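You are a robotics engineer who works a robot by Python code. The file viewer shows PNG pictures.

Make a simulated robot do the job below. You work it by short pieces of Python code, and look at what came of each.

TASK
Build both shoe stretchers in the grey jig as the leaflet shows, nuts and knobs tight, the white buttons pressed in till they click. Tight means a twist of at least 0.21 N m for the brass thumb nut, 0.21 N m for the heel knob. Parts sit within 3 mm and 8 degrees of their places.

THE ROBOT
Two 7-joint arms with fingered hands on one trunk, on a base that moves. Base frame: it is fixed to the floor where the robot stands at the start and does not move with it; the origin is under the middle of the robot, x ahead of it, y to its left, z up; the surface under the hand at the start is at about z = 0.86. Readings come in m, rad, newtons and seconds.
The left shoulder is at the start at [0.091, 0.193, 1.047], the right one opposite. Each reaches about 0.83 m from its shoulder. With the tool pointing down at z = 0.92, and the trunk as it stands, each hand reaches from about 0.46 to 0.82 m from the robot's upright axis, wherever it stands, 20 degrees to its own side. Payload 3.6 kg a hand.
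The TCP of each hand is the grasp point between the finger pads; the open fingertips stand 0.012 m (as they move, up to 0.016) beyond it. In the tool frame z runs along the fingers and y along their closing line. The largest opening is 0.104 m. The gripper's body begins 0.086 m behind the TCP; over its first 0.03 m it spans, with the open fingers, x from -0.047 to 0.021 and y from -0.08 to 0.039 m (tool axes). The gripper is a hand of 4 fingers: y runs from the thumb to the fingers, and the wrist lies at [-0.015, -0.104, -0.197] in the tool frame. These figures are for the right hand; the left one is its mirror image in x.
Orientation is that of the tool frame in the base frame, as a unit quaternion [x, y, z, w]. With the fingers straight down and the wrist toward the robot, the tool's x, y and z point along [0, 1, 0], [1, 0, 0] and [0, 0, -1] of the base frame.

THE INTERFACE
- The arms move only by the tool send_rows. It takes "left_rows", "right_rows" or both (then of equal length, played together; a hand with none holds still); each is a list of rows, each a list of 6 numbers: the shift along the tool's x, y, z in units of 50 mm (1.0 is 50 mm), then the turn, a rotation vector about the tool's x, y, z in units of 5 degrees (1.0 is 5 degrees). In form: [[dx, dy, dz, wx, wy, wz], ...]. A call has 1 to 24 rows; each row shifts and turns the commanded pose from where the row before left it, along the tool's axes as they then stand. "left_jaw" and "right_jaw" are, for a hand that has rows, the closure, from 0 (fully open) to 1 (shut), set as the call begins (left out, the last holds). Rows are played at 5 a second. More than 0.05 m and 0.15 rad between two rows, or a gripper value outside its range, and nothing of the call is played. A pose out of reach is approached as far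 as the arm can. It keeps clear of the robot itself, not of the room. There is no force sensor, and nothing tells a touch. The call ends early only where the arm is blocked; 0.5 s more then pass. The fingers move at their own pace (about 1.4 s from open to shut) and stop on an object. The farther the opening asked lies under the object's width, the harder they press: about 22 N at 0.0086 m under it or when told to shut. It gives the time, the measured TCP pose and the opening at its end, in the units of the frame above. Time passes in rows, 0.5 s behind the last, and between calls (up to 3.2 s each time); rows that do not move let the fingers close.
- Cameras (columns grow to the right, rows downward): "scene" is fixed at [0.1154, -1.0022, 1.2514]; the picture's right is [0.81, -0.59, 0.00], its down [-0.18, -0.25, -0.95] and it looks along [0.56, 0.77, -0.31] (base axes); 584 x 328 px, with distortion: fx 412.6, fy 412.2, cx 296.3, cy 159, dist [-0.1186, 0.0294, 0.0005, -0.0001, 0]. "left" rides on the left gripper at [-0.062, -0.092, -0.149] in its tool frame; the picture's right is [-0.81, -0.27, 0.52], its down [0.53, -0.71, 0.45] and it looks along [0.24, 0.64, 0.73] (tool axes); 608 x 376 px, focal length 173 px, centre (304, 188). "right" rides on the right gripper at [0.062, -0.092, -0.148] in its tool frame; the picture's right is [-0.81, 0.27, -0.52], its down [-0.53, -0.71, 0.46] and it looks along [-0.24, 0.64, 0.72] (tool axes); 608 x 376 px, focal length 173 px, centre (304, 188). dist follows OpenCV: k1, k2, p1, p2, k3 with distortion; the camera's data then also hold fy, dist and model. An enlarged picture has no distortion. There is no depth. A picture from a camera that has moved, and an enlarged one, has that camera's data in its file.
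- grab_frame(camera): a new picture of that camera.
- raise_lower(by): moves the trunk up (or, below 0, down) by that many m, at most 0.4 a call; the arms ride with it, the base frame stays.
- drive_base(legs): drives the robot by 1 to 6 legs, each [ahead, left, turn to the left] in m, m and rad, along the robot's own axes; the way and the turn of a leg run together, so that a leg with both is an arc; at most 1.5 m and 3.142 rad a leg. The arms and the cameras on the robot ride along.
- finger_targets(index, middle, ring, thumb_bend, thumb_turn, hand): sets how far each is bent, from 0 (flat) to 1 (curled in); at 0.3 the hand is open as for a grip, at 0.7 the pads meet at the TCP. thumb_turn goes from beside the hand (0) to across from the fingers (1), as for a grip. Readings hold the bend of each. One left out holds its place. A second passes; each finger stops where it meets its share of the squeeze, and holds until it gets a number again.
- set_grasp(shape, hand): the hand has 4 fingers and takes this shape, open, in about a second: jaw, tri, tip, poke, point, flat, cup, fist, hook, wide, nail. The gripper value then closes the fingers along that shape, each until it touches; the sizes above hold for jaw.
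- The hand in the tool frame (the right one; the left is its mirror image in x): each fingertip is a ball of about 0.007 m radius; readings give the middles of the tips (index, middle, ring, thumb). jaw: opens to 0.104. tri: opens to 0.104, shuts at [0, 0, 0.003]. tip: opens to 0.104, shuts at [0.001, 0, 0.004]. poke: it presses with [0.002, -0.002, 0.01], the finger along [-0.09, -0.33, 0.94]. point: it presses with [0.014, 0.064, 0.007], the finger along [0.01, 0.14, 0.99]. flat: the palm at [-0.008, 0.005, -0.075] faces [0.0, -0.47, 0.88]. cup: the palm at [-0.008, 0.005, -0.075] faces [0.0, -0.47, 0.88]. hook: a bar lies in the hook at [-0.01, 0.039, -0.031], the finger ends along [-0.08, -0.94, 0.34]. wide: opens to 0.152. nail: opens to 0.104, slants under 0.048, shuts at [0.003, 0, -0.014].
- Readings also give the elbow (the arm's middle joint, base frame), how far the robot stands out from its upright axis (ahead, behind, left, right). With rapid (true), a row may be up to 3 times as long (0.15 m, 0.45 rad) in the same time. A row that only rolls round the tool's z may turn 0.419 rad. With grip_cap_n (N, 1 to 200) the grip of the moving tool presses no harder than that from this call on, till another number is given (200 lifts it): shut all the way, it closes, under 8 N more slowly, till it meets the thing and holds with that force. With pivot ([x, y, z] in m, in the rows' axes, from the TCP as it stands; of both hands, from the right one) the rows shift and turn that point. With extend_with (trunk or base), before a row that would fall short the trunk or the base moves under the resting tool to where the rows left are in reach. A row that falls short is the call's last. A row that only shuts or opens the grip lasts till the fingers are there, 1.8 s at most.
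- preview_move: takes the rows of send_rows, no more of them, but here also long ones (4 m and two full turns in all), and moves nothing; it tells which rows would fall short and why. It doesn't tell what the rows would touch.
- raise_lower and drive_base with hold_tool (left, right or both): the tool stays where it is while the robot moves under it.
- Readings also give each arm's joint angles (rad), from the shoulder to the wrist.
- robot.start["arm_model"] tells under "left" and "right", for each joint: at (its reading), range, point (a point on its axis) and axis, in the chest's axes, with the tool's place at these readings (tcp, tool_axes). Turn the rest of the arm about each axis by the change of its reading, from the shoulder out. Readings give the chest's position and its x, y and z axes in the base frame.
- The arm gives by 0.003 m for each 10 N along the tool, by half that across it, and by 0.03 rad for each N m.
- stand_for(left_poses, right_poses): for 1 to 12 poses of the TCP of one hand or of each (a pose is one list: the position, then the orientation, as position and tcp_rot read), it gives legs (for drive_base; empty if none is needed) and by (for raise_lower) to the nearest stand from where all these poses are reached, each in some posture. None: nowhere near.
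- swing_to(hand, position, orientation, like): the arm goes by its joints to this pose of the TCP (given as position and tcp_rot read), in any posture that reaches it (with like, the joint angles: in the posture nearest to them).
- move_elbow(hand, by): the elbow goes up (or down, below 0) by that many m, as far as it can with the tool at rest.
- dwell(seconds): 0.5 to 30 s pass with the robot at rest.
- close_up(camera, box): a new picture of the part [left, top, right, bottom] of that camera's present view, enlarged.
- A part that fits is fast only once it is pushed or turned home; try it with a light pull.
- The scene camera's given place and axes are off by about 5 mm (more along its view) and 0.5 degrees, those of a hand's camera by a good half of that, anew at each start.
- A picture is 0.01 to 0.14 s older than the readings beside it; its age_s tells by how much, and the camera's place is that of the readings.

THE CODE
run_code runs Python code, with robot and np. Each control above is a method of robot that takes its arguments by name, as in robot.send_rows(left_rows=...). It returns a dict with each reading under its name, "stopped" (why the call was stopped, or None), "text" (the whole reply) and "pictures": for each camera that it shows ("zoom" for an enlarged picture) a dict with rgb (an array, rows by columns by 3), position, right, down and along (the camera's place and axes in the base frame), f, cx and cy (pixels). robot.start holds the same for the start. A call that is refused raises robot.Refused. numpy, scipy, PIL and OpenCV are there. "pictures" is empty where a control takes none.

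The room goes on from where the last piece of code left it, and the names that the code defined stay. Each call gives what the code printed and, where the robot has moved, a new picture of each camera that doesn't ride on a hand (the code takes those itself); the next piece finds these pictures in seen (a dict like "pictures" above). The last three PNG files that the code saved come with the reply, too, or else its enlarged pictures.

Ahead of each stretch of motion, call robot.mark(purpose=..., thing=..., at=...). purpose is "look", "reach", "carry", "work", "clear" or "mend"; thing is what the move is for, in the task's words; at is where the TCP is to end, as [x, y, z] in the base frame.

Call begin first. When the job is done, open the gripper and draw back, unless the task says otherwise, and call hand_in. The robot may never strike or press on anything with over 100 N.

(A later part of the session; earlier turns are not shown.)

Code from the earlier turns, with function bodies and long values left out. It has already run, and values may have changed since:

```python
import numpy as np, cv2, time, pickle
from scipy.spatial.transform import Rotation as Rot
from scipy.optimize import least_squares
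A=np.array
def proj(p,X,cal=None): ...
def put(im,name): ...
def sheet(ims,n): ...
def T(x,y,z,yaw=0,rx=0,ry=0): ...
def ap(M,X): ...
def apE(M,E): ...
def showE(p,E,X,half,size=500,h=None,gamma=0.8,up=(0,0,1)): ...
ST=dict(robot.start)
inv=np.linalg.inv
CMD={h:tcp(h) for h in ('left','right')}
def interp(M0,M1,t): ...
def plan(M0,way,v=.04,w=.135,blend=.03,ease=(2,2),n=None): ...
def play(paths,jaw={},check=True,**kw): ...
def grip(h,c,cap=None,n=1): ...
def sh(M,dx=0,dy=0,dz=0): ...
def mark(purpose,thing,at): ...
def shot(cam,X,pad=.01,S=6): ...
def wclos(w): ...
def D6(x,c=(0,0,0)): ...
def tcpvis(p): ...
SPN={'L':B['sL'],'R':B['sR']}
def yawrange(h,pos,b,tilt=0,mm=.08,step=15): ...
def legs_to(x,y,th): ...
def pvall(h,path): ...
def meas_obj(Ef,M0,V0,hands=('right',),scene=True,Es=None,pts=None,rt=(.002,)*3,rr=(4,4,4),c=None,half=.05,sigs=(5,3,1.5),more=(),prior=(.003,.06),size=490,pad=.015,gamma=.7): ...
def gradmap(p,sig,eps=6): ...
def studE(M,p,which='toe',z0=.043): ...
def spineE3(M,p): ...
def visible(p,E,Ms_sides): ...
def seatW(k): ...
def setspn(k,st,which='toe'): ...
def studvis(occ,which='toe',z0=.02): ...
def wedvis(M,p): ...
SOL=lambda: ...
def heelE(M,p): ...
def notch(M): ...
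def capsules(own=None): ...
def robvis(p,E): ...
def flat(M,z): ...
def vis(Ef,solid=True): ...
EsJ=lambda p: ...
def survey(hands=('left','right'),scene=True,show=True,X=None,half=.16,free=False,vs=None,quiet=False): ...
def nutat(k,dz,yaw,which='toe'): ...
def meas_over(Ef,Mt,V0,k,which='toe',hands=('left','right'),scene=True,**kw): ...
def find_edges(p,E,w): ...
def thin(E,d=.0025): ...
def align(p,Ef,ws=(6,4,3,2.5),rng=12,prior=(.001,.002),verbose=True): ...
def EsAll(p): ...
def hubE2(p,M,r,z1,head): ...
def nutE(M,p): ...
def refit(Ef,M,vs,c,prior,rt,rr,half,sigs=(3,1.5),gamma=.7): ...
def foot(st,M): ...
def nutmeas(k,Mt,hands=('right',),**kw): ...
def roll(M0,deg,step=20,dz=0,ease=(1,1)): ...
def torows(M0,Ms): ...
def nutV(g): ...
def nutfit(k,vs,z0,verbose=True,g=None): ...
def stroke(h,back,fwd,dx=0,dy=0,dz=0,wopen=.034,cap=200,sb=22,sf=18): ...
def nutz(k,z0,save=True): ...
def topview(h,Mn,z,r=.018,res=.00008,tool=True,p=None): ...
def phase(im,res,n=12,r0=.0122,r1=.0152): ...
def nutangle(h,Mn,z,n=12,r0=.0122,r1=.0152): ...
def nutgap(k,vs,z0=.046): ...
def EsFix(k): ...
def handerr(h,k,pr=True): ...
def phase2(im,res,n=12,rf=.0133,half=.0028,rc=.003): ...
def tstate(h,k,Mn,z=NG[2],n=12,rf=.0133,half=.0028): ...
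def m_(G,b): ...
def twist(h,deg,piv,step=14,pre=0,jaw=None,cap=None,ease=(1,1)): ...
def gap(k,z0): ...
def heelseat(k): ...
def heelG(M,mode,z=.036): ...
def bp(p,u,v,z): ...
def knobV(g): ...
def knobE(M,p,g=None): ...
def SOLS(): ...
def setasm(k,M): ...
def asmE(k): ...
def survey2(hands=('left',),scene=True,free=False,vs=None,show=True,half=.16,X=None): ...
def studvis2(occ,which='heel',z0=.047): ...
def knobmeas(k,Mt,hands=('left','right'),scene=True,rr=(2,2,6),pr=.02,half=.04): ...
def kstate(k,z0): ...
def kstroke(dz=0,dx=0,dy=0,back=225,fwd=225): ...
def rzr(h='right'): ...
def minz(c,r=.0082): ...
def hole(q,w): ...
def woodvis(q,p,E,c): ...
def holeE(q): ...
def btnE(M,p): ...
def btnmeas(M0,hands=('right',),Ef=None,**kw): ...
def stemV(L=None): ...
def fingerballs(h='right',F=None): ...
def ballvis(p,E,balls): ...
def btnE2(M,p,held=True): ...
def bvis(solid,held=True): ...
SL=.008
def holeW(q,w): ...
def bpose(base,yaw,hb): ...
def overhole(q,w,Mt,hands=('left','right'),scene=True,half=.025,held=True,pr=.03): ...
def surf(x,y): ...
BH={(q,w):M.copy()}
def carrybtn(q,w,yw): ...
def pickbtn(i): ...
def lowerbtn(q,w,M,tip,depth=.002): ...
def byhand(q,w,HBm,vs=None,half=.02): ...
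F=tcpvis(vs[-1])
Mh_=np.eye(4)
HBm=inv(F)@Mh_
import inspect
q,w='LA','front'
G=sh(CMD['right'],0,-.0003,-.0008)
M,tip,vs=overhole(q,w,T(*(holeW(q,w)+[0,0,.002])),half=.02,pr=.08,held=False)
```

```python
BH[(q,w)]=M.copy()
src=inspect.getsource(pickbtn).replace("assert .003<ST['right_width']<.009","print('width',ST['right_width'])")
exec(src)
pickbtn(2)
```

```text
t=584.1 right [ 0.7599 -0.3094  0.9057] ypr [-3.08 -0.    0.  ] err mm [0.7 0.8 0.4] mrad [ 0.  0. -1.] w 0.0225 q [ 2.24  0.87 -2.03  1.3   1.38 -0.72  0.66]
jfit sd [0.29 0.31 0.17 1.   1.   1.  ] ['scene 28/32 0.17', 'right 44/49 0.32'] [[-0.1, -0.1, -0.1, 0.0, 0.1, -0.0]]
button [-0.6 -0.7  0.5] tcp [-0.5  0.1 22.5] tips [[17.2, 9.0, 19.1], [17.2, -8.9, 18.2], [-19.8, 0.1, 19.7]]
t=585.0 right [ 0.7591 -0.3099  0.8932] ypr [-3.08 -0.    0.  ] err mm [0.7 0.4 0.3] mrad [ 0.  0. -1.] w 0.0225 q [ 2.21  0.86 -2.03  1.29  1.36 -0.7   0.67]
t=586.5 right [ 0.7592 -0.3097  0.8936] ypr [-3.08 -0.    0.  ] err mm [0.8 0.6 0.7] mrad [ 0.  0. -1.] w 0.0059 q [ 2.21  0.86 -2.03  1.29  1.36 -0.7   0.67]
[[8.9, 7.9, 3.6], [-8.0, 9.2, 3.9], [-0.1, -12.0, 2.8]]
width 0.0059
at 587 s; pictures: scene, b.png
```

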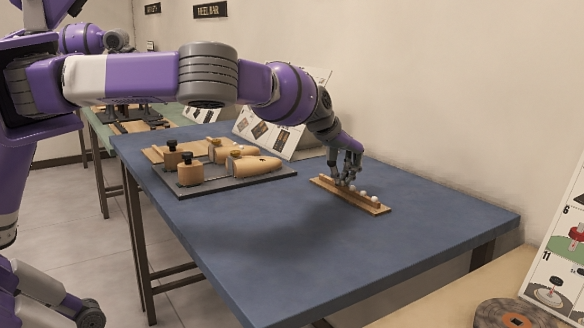

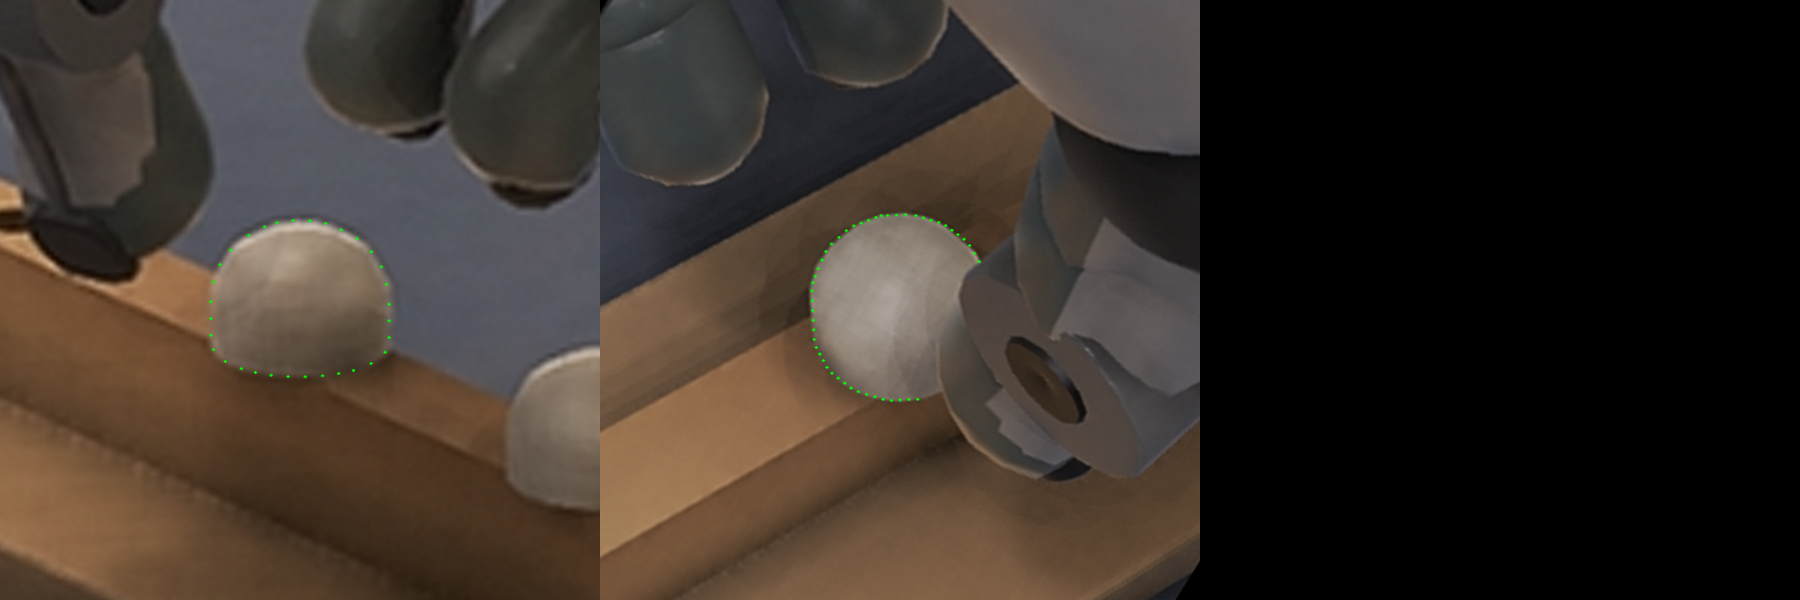

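```python
q,w='LA','rear'
M,tip,vs=carrybtn(q,w,-13)
HBm=inv(tcpvis(vs[-1]))@M
print(ST['right_width'])
```

```text
t=590.2 right [0.6226 0.0794 0.9349] ypr [-12.91  -0.16  -0.02] err mm [-1.8 -1.   0.3] mrad [0. 3. 2.] w 0.0032 q [ 2.35  0.11 -1.95  1.7   1.16 -1.36  1.91]
align left [-0.5  1.2 -1.2 -1.7 -0.   1.2] inl 461 / 547 med 0.25
align right [-1.   0.4 -0.5  0.  -0.7  0.7] inl 316 / 358 med 0.25
BASE mm [-0.69  0.97  8.22] TIP [-1.59  1.43  0.29] lean [ 6.4 -3.2]
in hand [ 3.15  1.02 15.91] tcp-cmd [-1.2 -0.8 -1.1]
0.0032
at 590 s; pictures: scene, a.png
```

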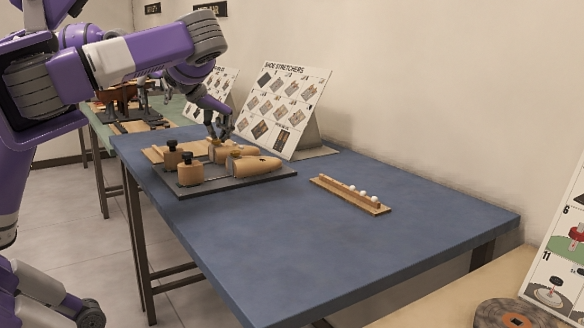

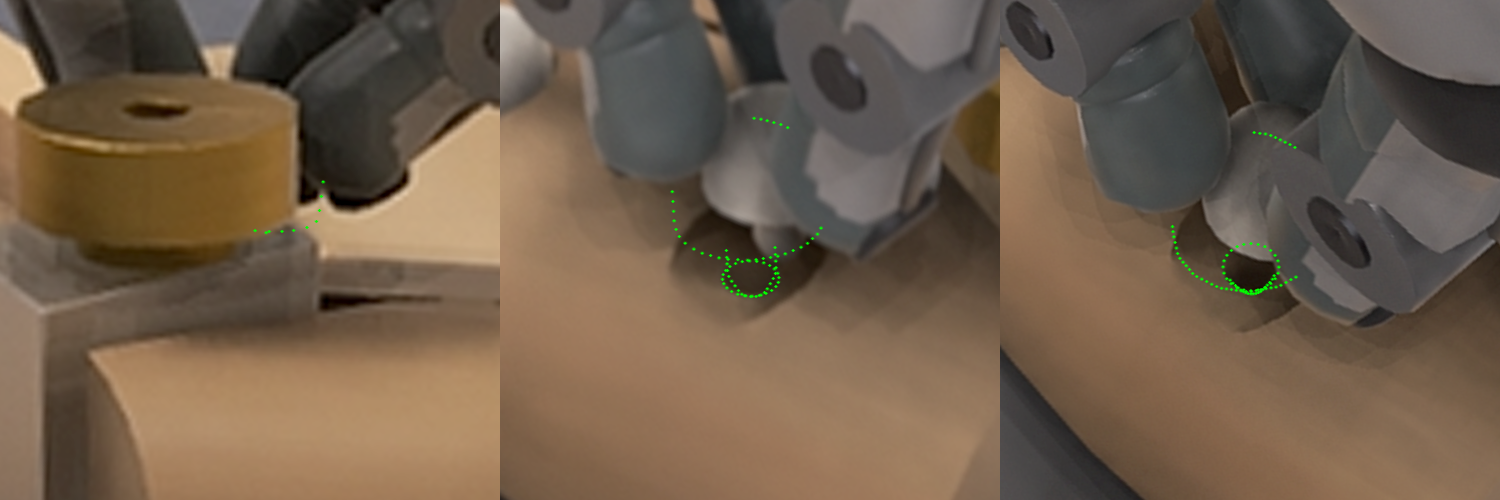

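```python
F=tcpvis(vs[-1]); Mt=T(*ap(F,[.0005,.001,.0105]))
print((Mt[:3,3]-holeW(q,w))*1000)
M,tip,vs=overhole(q,w,Mt,scene=False,half=.02)
```

```text
[-1.2804 -1.6075 13.6347]
align left [-0.5  1.2 -1.2 -1.7 -0.1  1.2] inl 463 / 547 med 0.26
align right [-1.   0.4 -0.5  0.  -0.7  0.7] inl 317 / 358 med 0.25
BASE mm [ 2.15 -2.13  1.4 ] TIP [ 1.4  -1.72 -6.56] lean [ 5.3 -2.9]
in hand [ 0.76  4.49 22.72] tcp-cmd [-1.2 -0.8 -1.1]
at 590 s; pictures: a.png
```

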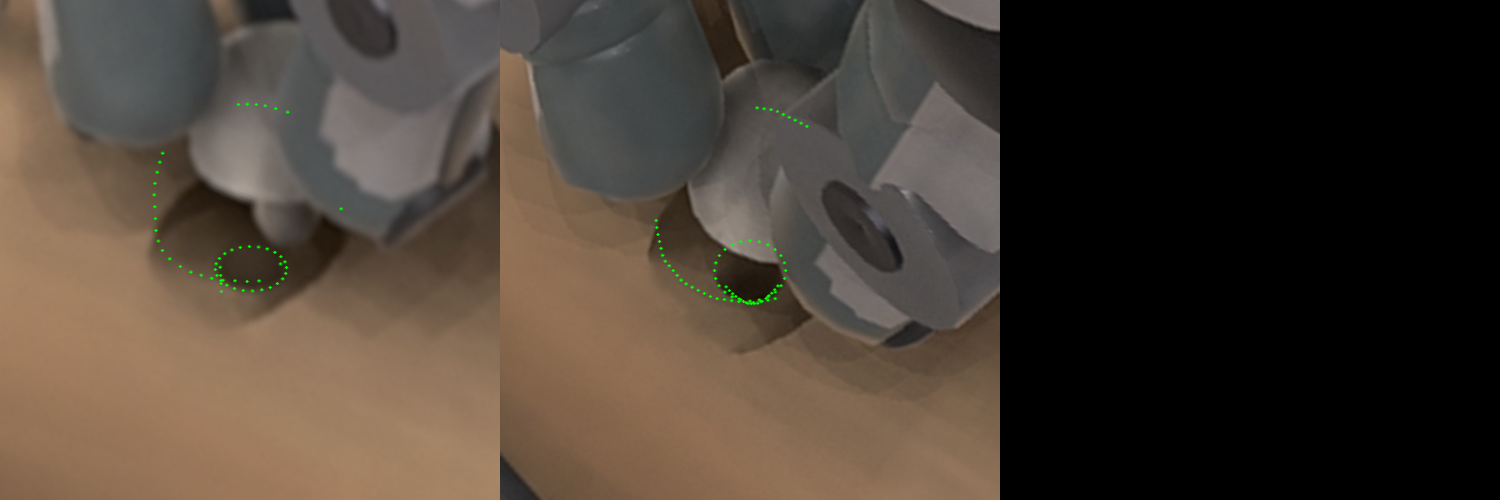

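```python
def localfit(q,w,Mt,vs,pt=.0012,pr=.04,half=.018,held=True,wws=(5,4,3,2.5)):
    Ef=bvis(True,held); M=Mt.copy(); c=Mt[:3,3]; use=vs
    for ww in wws:
        E=[apE(inv(M),Ef(M,p)) for p in use]; D=[find_edges(p,apE(M,e),ww) for p,e in zip(use,E)]
        def f(x):
            Mx=M@D6(np.r_[x,0]); r=[(((proj(p,ap(Mx,e[:,:3]))-qq)*n).sum(1))[ok]/.5*min(1,np.sqrt(30/max(1,ok.sum()))) for p,e,(qq,n,ok) in zip(use,E,D) if len(e)]
            return np.concatenate(r+[(Mx[:3,3]-c)/pt,(Mx[:2,2]-Mt[:2,2])/pr])
        M=M@D6(np.r_[least_squares(f,np.zeros(5),loss='cauchy',f_scale=1.5,x_scale=[.001]*3+[.05]*2).x,0])
    H=holeW(q,w); tip=ap(M,[0,0,-SL])-H
    print('BASE mm',((M[:3,3]-H)*1000).round(2),'TIP',(tip*1000).round(2),'lean',np.degrees(M[:2,2]).round(1),[(int(d[2].sum()),len(d[2])) for d in D])
    F=tcpvis(vs[-1]); print('in hand',((inv(F)@M)[:3,3]*1000).round(2),'tcp-cmd',((F[:3,3]-CMD['right'][:3,3])*1000).round(1))
    ims=[]
    for MM in (Mt,M):
        for p in vs:
            E=[Ef(MM,p),holeE(q)(T(*H),p)]; ims.append(showE(p,np.concatenate([e for e in E if len(e)]+[np.zeros((0,6))]),(M[:3,3]+H)/2,half,450,gamma=.7))
    put(sheet(ims,len(vs)),'a.png'); return M,tip
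M,tip=localfit(q,w,Mt,vs)
```

```text
BASE mm [-1.37 -2.24 11.66] TIP [-1.19 -2.18  3.66] lean [-1.3 -0.5] [(39, 41), (18, 20)]
in hand [-0.13  1.06 12.48] tcp-cmd [-1.2 -0.8 -1.1]
at 590 s; pictures: a.png
```

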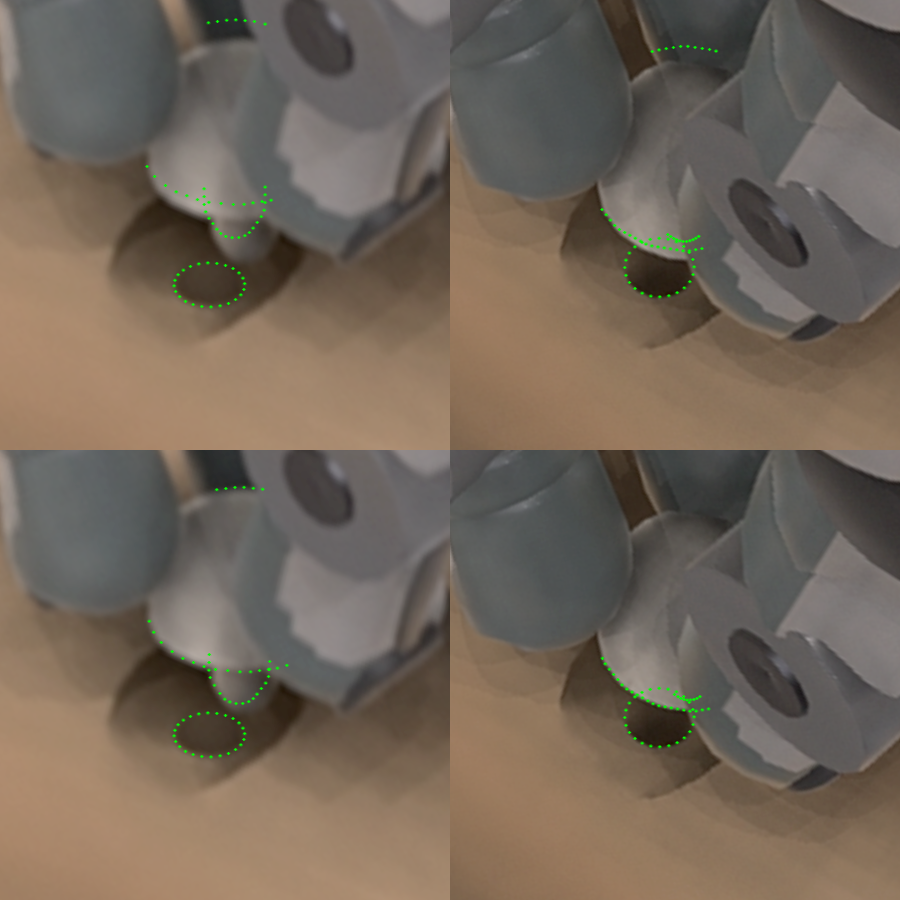

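```python
HBm=inv(tcpvis(vs[-1]))@M
def lower2(q,w,tip,depth=.0022):
    G0=sh(CMD['right'],-tip[0],-tip[1],-(tip[2]-.0025) if tip[2]>.0025 else 0); G1=sh(CMD['right'],-tip[0],-tip[1],-tip[2]-depth)
    mark('carry','white button',G1)
    play({'right':[G0,interp(G0,G1,.45),interp(G0,G1,.8),G1]})
lower2(q,w,tip)
M2,tip2,vs=byhand(q,w,HBm)
M3,tip3=localfit(q,w,M2,vs[1:])
```

```text
t=591.3 right [0.6261 0.0837 0.9288] ypr [-12.91  -0.09   0.07] err mm [0.6 1.2 0.1] mrad [2. 1. 2.] w 0.0025 q [ 2.33  0.1  -1.96  1.67  1.15 -1.35  1.91]
BASE mm [1.09 0.98 5.85] TIP [ 1.27  1.04 -2.15] tcp-cmd [ 0.   0.2 -1. ]
BASE mm [0.73 1.37 6.09] TIP [ 0.66  1.65 -1.91] lean [ 0.5 -2. ] [(37, 38), (25, 26)]
in hand [ 0.16  0.62 12.24] tcp-cmd [ 0.   0.2 -1. ]
at 591 s; pictures: scene, a.png
```

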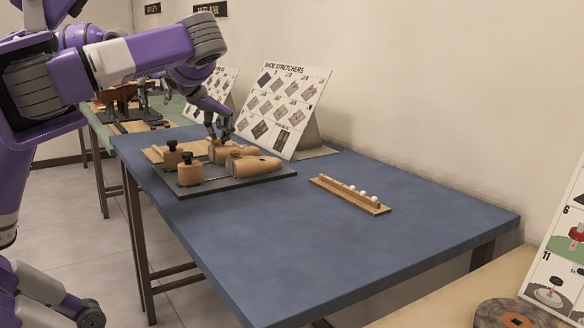

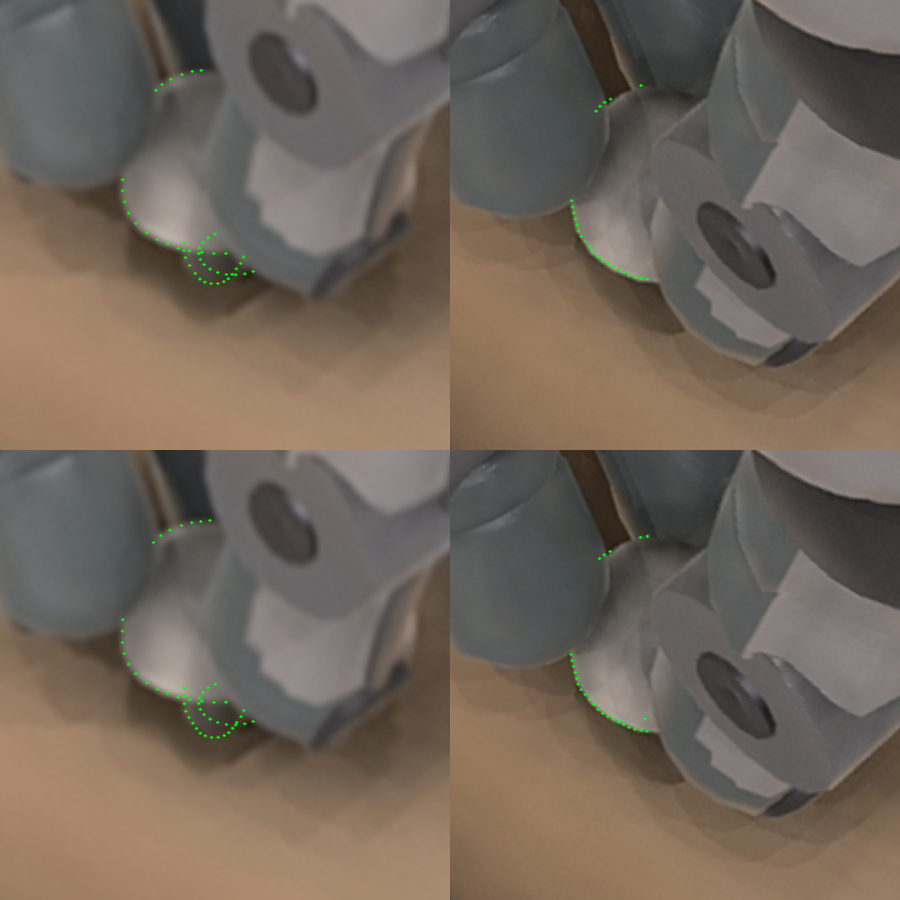

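```python
G=sh(CMD['right'],-.0005,-.0008,-.001)
mark('carry','white button',G)
play({'right':[G]})
M2,tip2,vs=byhand(q,w,HBm)
M3,tip3=localfit(q,w,M2,vs[1:])
```

```text
t=591.8 right [0.6253 0.0826 0.9268] ypr [-12.75  -0.09   0.07] err mm [ 0.3  0.9 -0.9] mrad [2. 1. 4.] w 0.0025 q [ 2.33  0.1  -1.96  1.68  1.14 -1.35  1.91]
BASE mm [0.26 0.33 5.05] TIP [ 0.45  0.4  -2.95] tcp-cmd [-0.3  0.4 -0.8]
BASE mm [-0.38  0.58  5.13] TIP [-1.67  0.56 -2.76] lean [9.3 0.1] [(31, 36), (31, 32)]
in hand [-0.04  0.38 12.4 ] tcp-cmd [-0.3  0.4 -0.8]
at 592 s; pictures: scene, a.png
```

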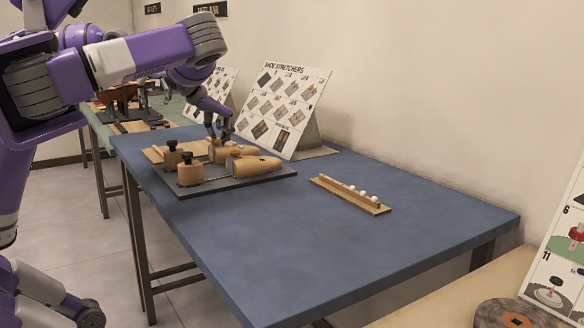

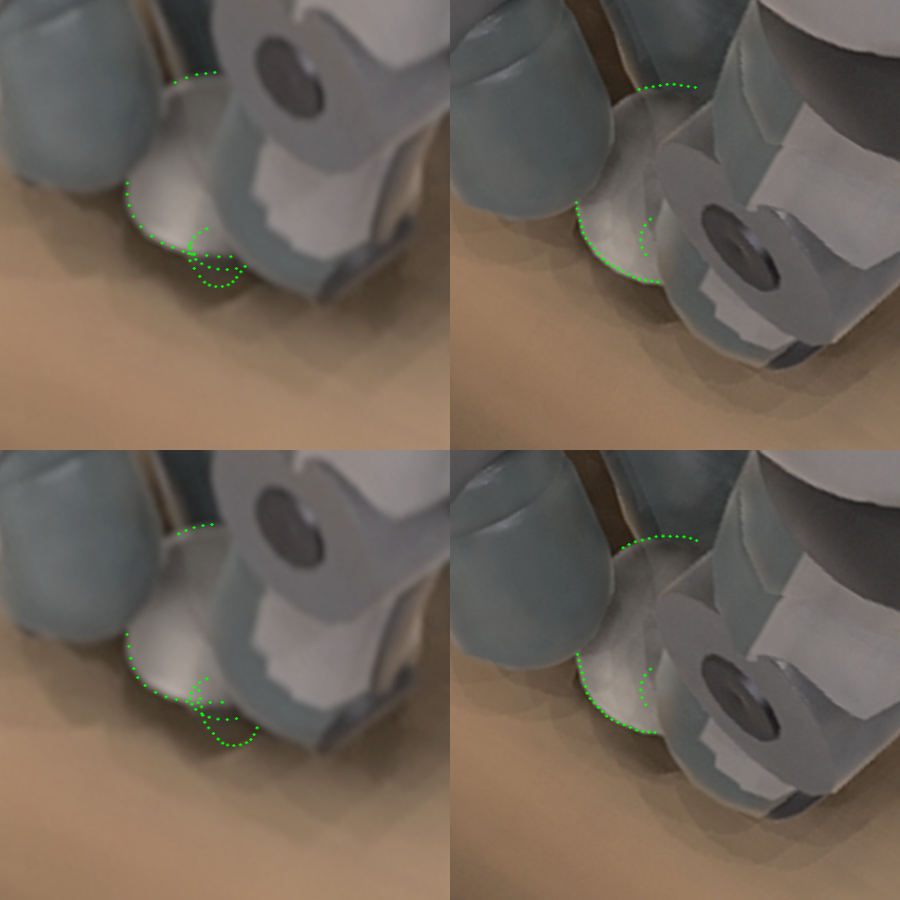

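```python
mark('clear','white button',CMD['right'])
grip('right',wclos(.015))
def freshviews(q,w,scene=True):
    H=holeW(q,w)
    pts=np.concatenate([ap(SPN[k],[[0,.04,.04],[0,-.04,.04],[.15,.04,0],[.15,-.04,0],[0,.04,0],[0,-.04,0]]) for k in 'LR'])
    vs=[shot('scene',[H],.03)] if scene else []
    for h in ('left','right'): p=shot(h,pts); align(p,EsAll,prior=(.002,.003),verbose=False); vs.append(p)
    return vs
vs=freshviews(q,w,False)
M,tip=localfit(q,w,T(*(holeW(q,w)+[0,0,.0013])),vs,held=False,pr=.02)
```

```text
t=593.0 right [0.6253 0.0828 0.9266] ypr [-12.75  -0.18   0.14] err mm [ 0.3  1.1 -1.1] mrad [3. 2. 4.] w 0.0125 q [ 2.33  0.1  -1.96  1.68  1.14 -1.35  1.91]
BASE mm [-0.43  0.12  1.42] TIP [-1.31  0.15 -6.53] lean [ 6.3 -0.3] [(46, 53), (92, 102)]
in hand [-0.64  0.46 15.97] tcp-cmd [-0.3  0.5 -1. ]
at 593 s; pictures: scene, a.png
```

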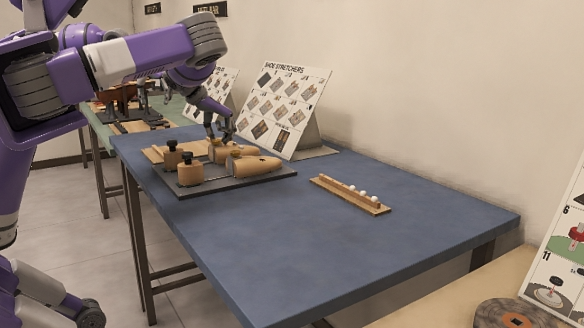

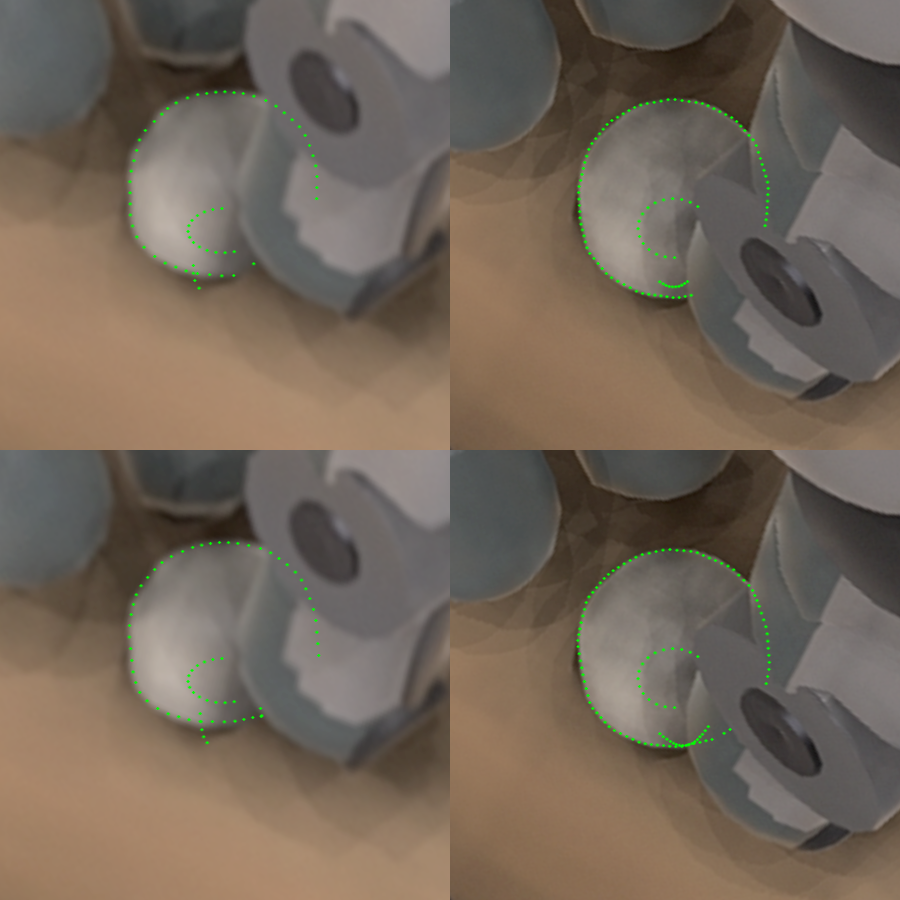

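```python
BH[(q,w)]=T(*(holeW(q,w)+[0,0,.0013]))
def carrybtn2(q,w,yw,scene=True):
    H=holeW(q,w); G=sh(bpose(H+[0,0,.0155],yw,A([.0005,.001,.0108])),0,-.0005,-.0005); C=CMD['right']
    L=[sh(C,dz=d) for d in (.003,.008,.016)]
    P=L+plan(L[-1],[sh(C,dz=.066),sh(G,dz=.034),G],blend=[.035,.018],ease=(1,3),v=.045)
    mark('carry','white button',sh(G,dz=-.009))
    play({'right':P})
    vs=freshviews(q,w,scene); F=tcpvis(vs[-1]); Mt=T(*ap(F,[.0003,.001,.0113]))
    M,tip=localfit(q,w,Mt,vs); return M,tip,vs
pickbtn(3)
```

```text
t=596.4 right [ 0.7575 -0.3452  0.9036] ypr [-3.24 -0.    0.16] err mm [ 0.5  2.9 -1.7] mrad [ 3. -0. -4.] w 0.0193 q [ 2.25  0.91 -2.06  1.23  1.49 -0.68  0.51]
jfit sd [0.3  0.3  0.17 1.   1.   1.  ] ['scene 29/32 0.11', 'right 42/46 0.31'] [[-0.2, -0.1, -0.1, 0.0, 0.1, -0.1]]
button [-0.2 -0.   0.2] tcp [-0.4  1.3 20.6] tips [[17.5, 9.8, 17.3], [17.3, -7.8, 16.4], [-19.7, 1.2, 18.2]]
t=597.3 right [ 0.7571 -0.3481  0.8943] ypr [-3.24 -0.    0.16] err mm [ 0.9  1.2 -0.5] mrad [ 3. -0. -4.] w 0.0193 q [ 2.23  0.91 -2.06  1.23  1.48 -0.66  0.51]
t=598.4 right [ 0.7573 -0.348   0.8947] ypr [-3.24 -0.    0.16] err mm [ 1.1  1.3 -0.1] mrad [ 3. -0. -4.] w 0.0042 q [ 2.23  0.91 -2.06  1.23  1.48 -0.66  0.51]
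[[9.1, 9.0, 3.6], [-8.6, 8.9, 3.7], [0.4, -10.6, 3.3]]
width 0.0042
at 598 s; pictures: scene, b.png
```

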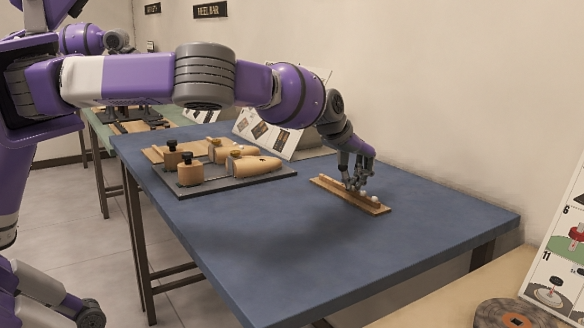

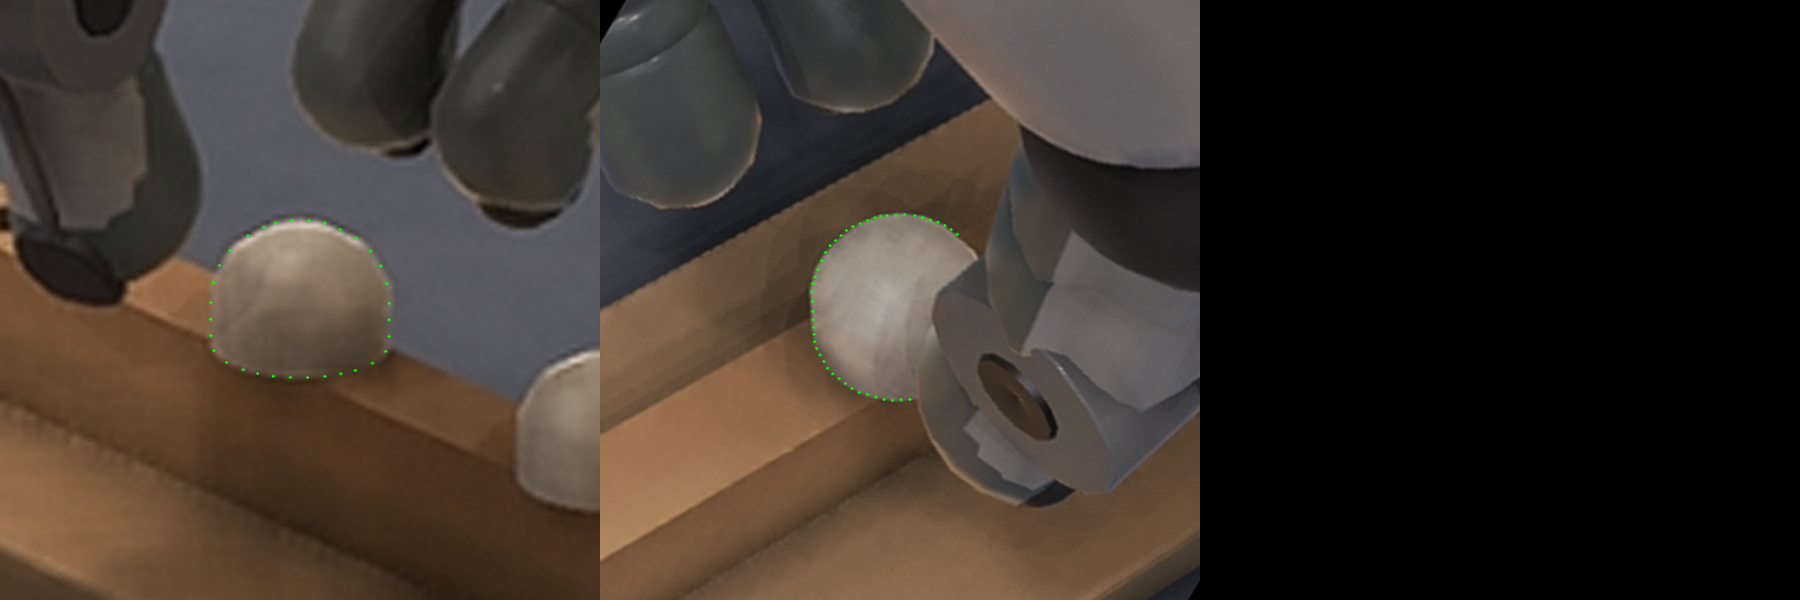

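```python
q,w='RB','rear'
M,tip,vs=carrybtn2(q,w,-13)
HBm=inv(tcpvis(vs[-1]))@M
print(ST['right_width'])
```

```text
t=601.6 right [ 0.6164 -0.052   0.9354] ypr [-12.98   0.07   0.09] err mm [0.3 0.1 0.2] mrad [ 1. -2.  0.] w 0.0017 q [ 2.39  0.52 -2.02  2.01  1.04 -1.31  1.85]
BASE mm [ 0.54  0.24 13.05] TIP [0.37 0.86 5.08] lean [ 1.2 -4.4] [(8, 8), (59, 61), (50, 53)]
in hand [ 0.9   0.87 12.84] tcp-cmd [0.6 0.3 0.1]
0.0017
at 602 s; pictures: scene, a.png
```

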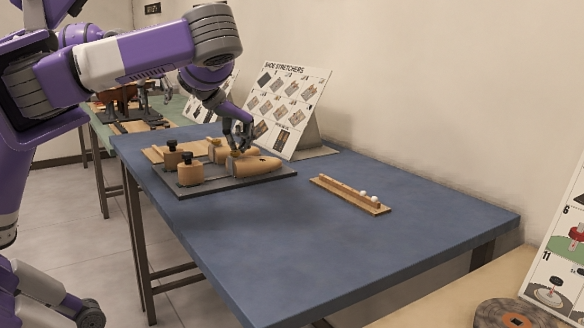

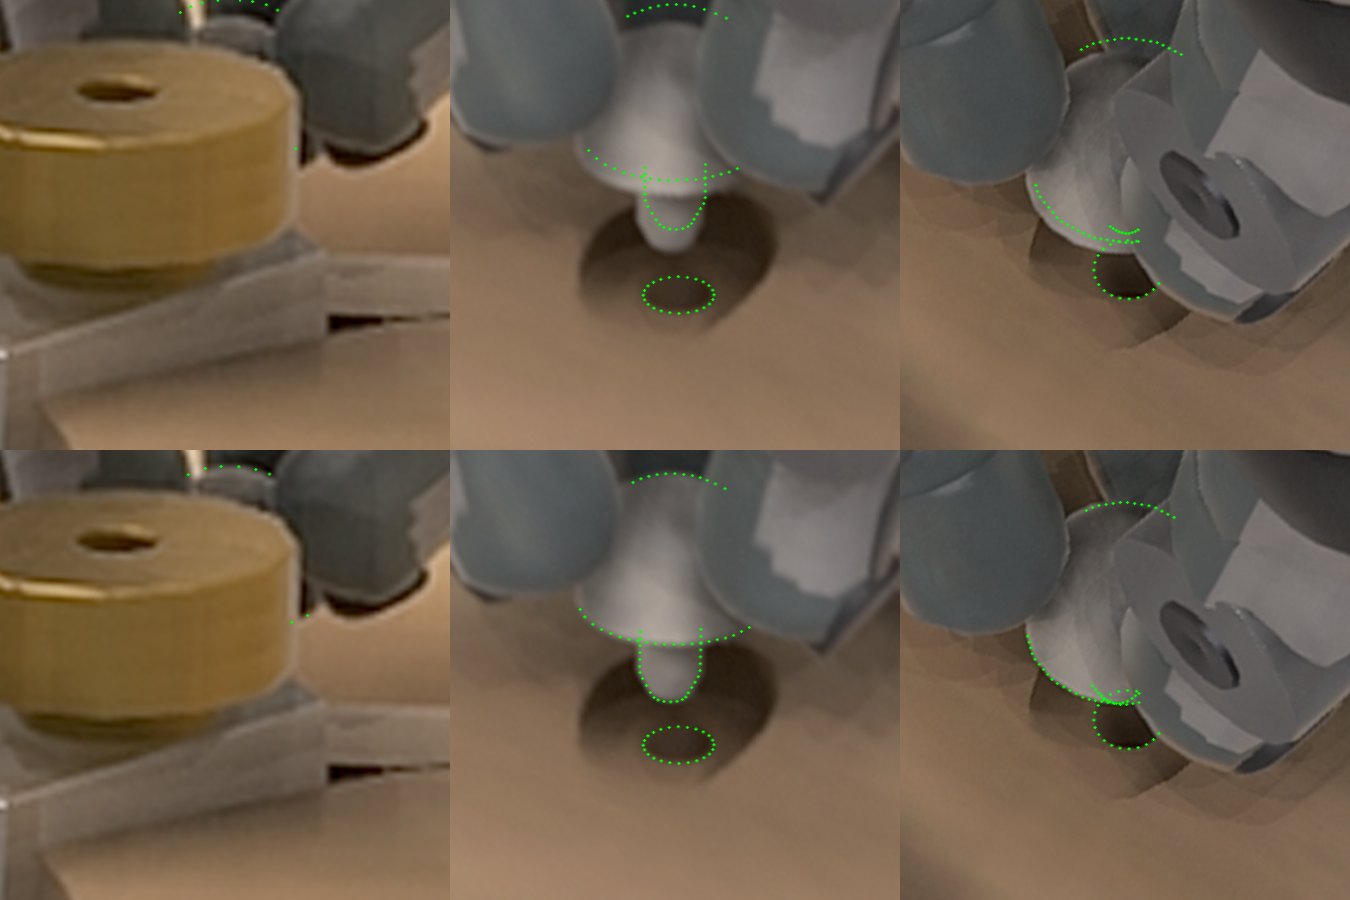

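```python
lower2(q,w,tip*A([.8,.7,1]),depth=.003)
M2,tip2,vs=byhand(q,w,HBm)
M3,tip3=localfit(q,w,M2,vs[1:])
```

```text
t=602.7 right [ 0.6164 -0.0533  0.9272] ypr [-12.98   0.07   0.09] err mm [ 0.6 -0.5  0.1] mrad [ 1. -2.  0.] w 0.003 q [ 2.38  0.52 -2.03  2.01  1.02 -1.31  1.86]
BASE mm [-0.15 -0.97  4.57] TIP [-0.32 -0.35 -3.41] tcp-cmd [ 0.2 -0.3 -0.3]
BASE mm [ 0.39 -0.95  4.6 ] TIP [-0.13 -0.41 -3.37] lean [ 3.7 -3.9] [(47, 49), (44, 48)]
in hand [ 1.04  1.39 12.81] tcp-cmd [ 0.2 -0.3 -0.3]
at 603 s; pictures: scene, a.png
```

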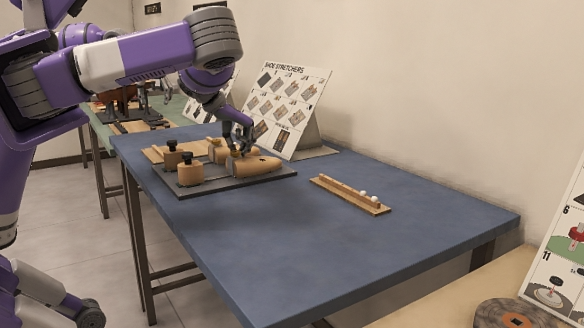

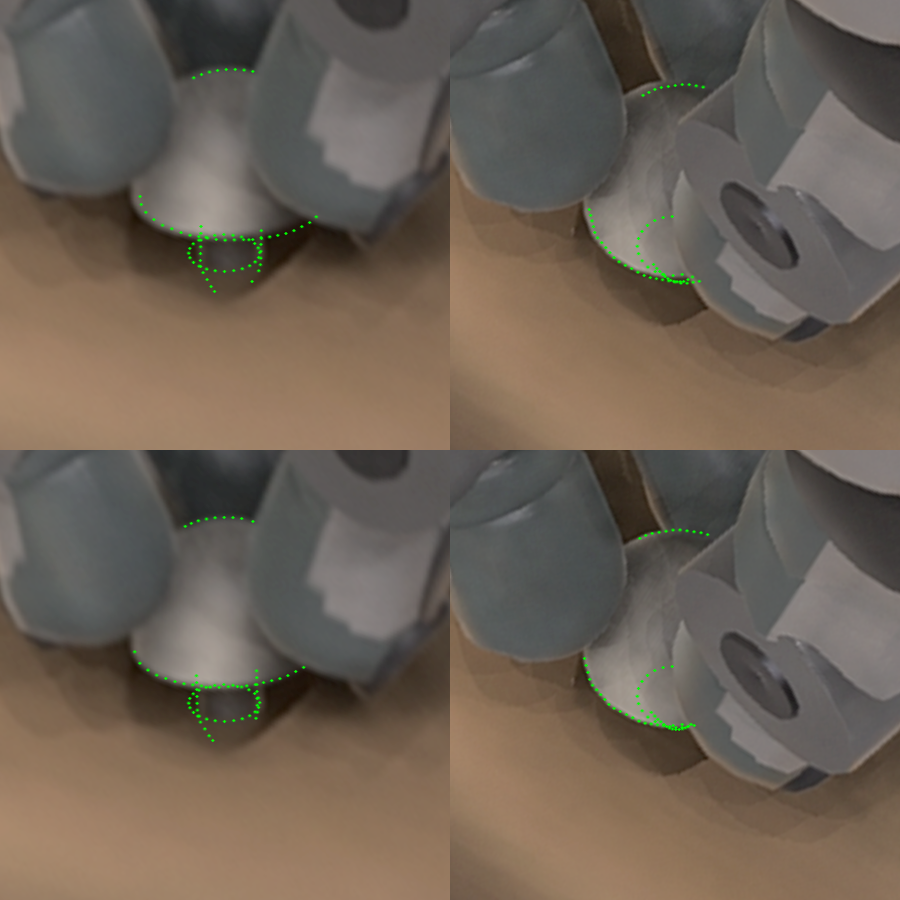

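```python
mark('clear','white button',CMD['right'])
grip('right',wclos(.015))
vs=freshviews(q,w,False)
M,tip=localfit(q,w,T(*(holeW(q,w)+[0,0,.0013])),vs,held=False,pr=.02)
```

```text
t=604.0 right [ 0.6165 -0.0533  0.9274] ypr [-12.98   0.07   0.09] err mm [ 0.7 -0.5  0.3] mrad [ 1. -2.  0.] w 0.0138 q [ 2.38  0.52 -2.03  2.01  1.02 -1.31  1.86]
BASE mm [-0.22  0.03  1.  ] TIP [-0.91  0.49 -6.96] lean [ 4.9 -3.2] [(55, 59), (92, 99)]
in hand [ 1.84  0.43 16.48] tcp-cmd [ 0.3 -0.3 -0.2]
at 604 s; pictures: scene, a.png
```

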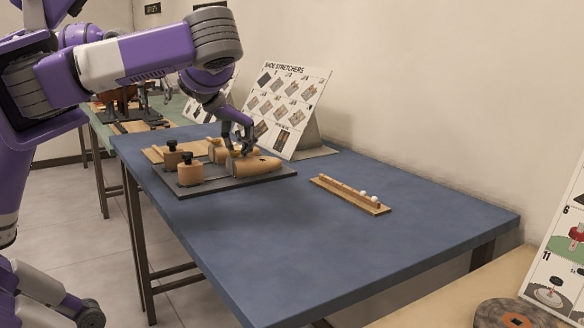

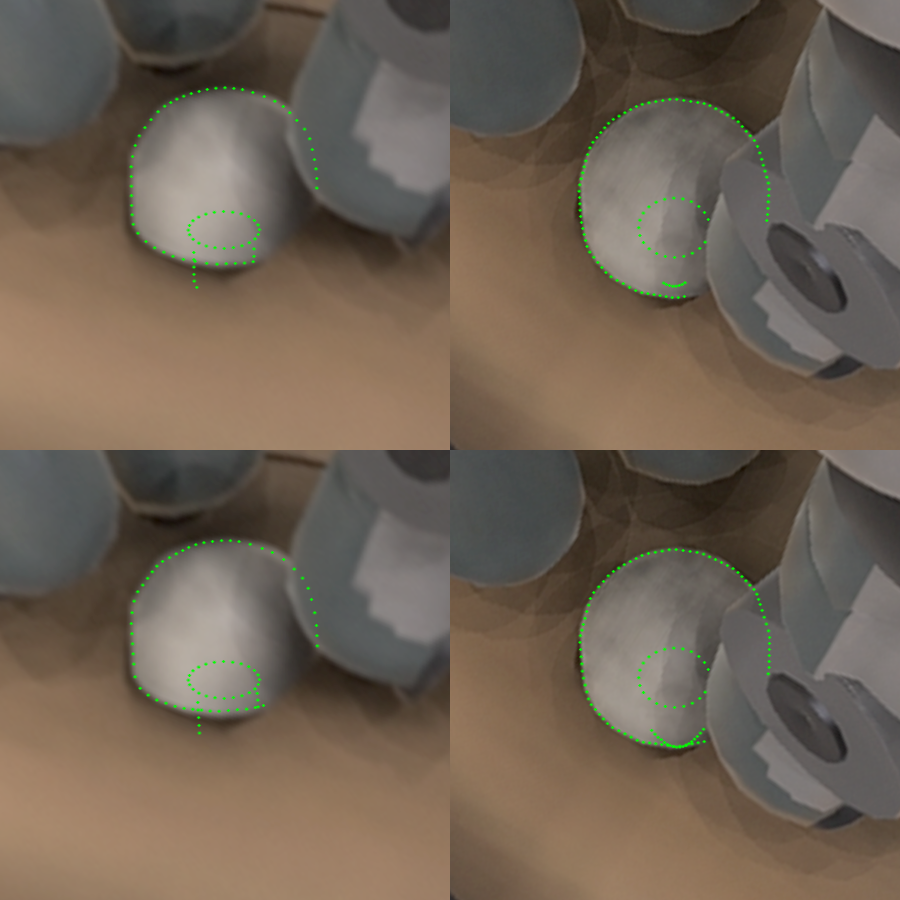

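```python
BH[(q,w)]=T(*(holeW(q,w)+[0,0,.0013]))
src=src.replace("A([-.0012,0,.0101])","A([-.0012,0,.0097])"); exec(src)
pickbtn(4)
```

```text
t=607.0 right [ 0.7543 -0.3865  0.9055] ypr [-3.08 -0.08 -0.08] err mm [-0.5 -0.4  0.2] mrad [-1.  1. -1.] w 0.0211 q [ 2.23  0.94 -2.04  1.15  1.59 -0.68  0.33]
jfit sd [0.3  0.29 0.17 1.   1.   1.  ] ['scene 29/32 0.19', 'right 48/55 0.33'] [[0.1, -0.1, -0.1, -0.0, -0.1, -0.0]]
button [-0.2 -0.1  0.3] tcp [-0.9  0.4 22.9] tips [[16.2, 9.8, 18.9], [17.4, -8.0, 19.6], [-20.1, 0.8, 20.0]]
t=607.9 right [ 0.7544 -0.3851  0.8921] ypr [-3.08  0.   -0.16] err mm [-0.1  1.4  0. ] mrad [-3.  0. -1.] w 0.0211 q [ 2.19  0.94 -2.03  1.13  1.59 -0.65  0.33]
t=609.0 right [ 0.7543 -0.3851  0.8924] ypr [-3.08  0.   -0.16] err mm [-0.2  1.4  0.3] mrad [-3.  0. -1.] w 0.0071 q [ 2.2   0.94 -2.03  1.13  1.59 -0.65  0.33]
[[8.8, 8.9, 3.8], [-9.3, 9.8, 3.4], [0.4, -12.6, 3.4]]
width 0.0071
at 609 s; pictures: scene, b.png
```

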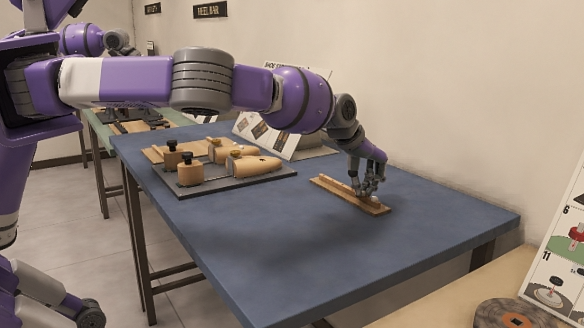

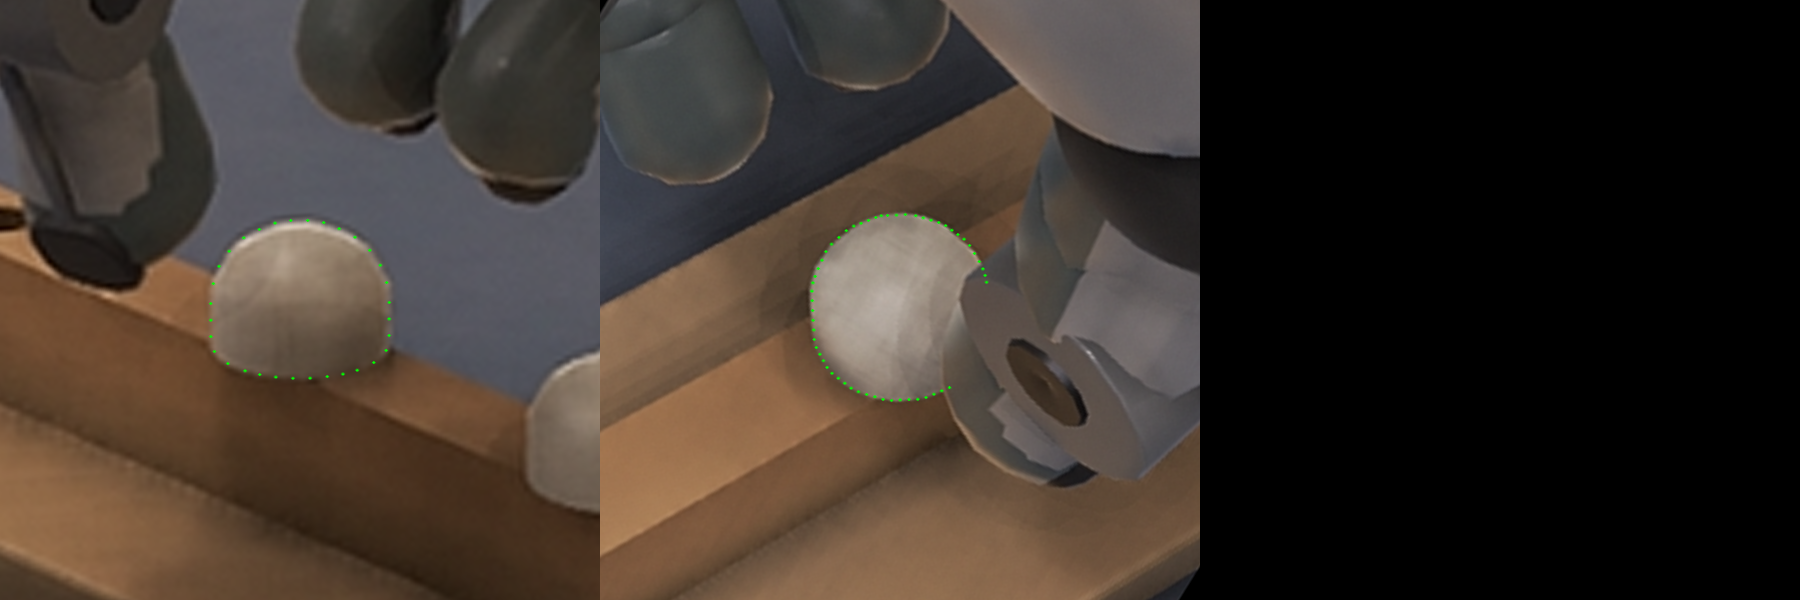

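```python
q,w='RB','front'
M,tip,vs=carrybtn2(q,w,-33)
HBm=inv(tcpvis(vs[-1]))@M
print(ST['right_width'])
```

```text
t=612.5 right [ 0.6623 -0.0576  0.9283] ypr [-32.93  -0.2    0.11] err mm [-0.5  2.1 -0.8] mrad [4. 2. 1.] w 0.0061 q [ 2.37  0.37 -2.05  1.73  1.18 -1.4   2.01]
BASE mm [-0.55  1.26 15.15] TIP [-0.01  1.18  7.17] lean [-3.8  0.6] [(30, 30), (21, 21), (35, 38)]
in hand [ 0.84  0.5  10.02] tcp-cmd [-0.3  1.2 -0.6]
0.0061
at 613 s; pictures: scene, a.png
```

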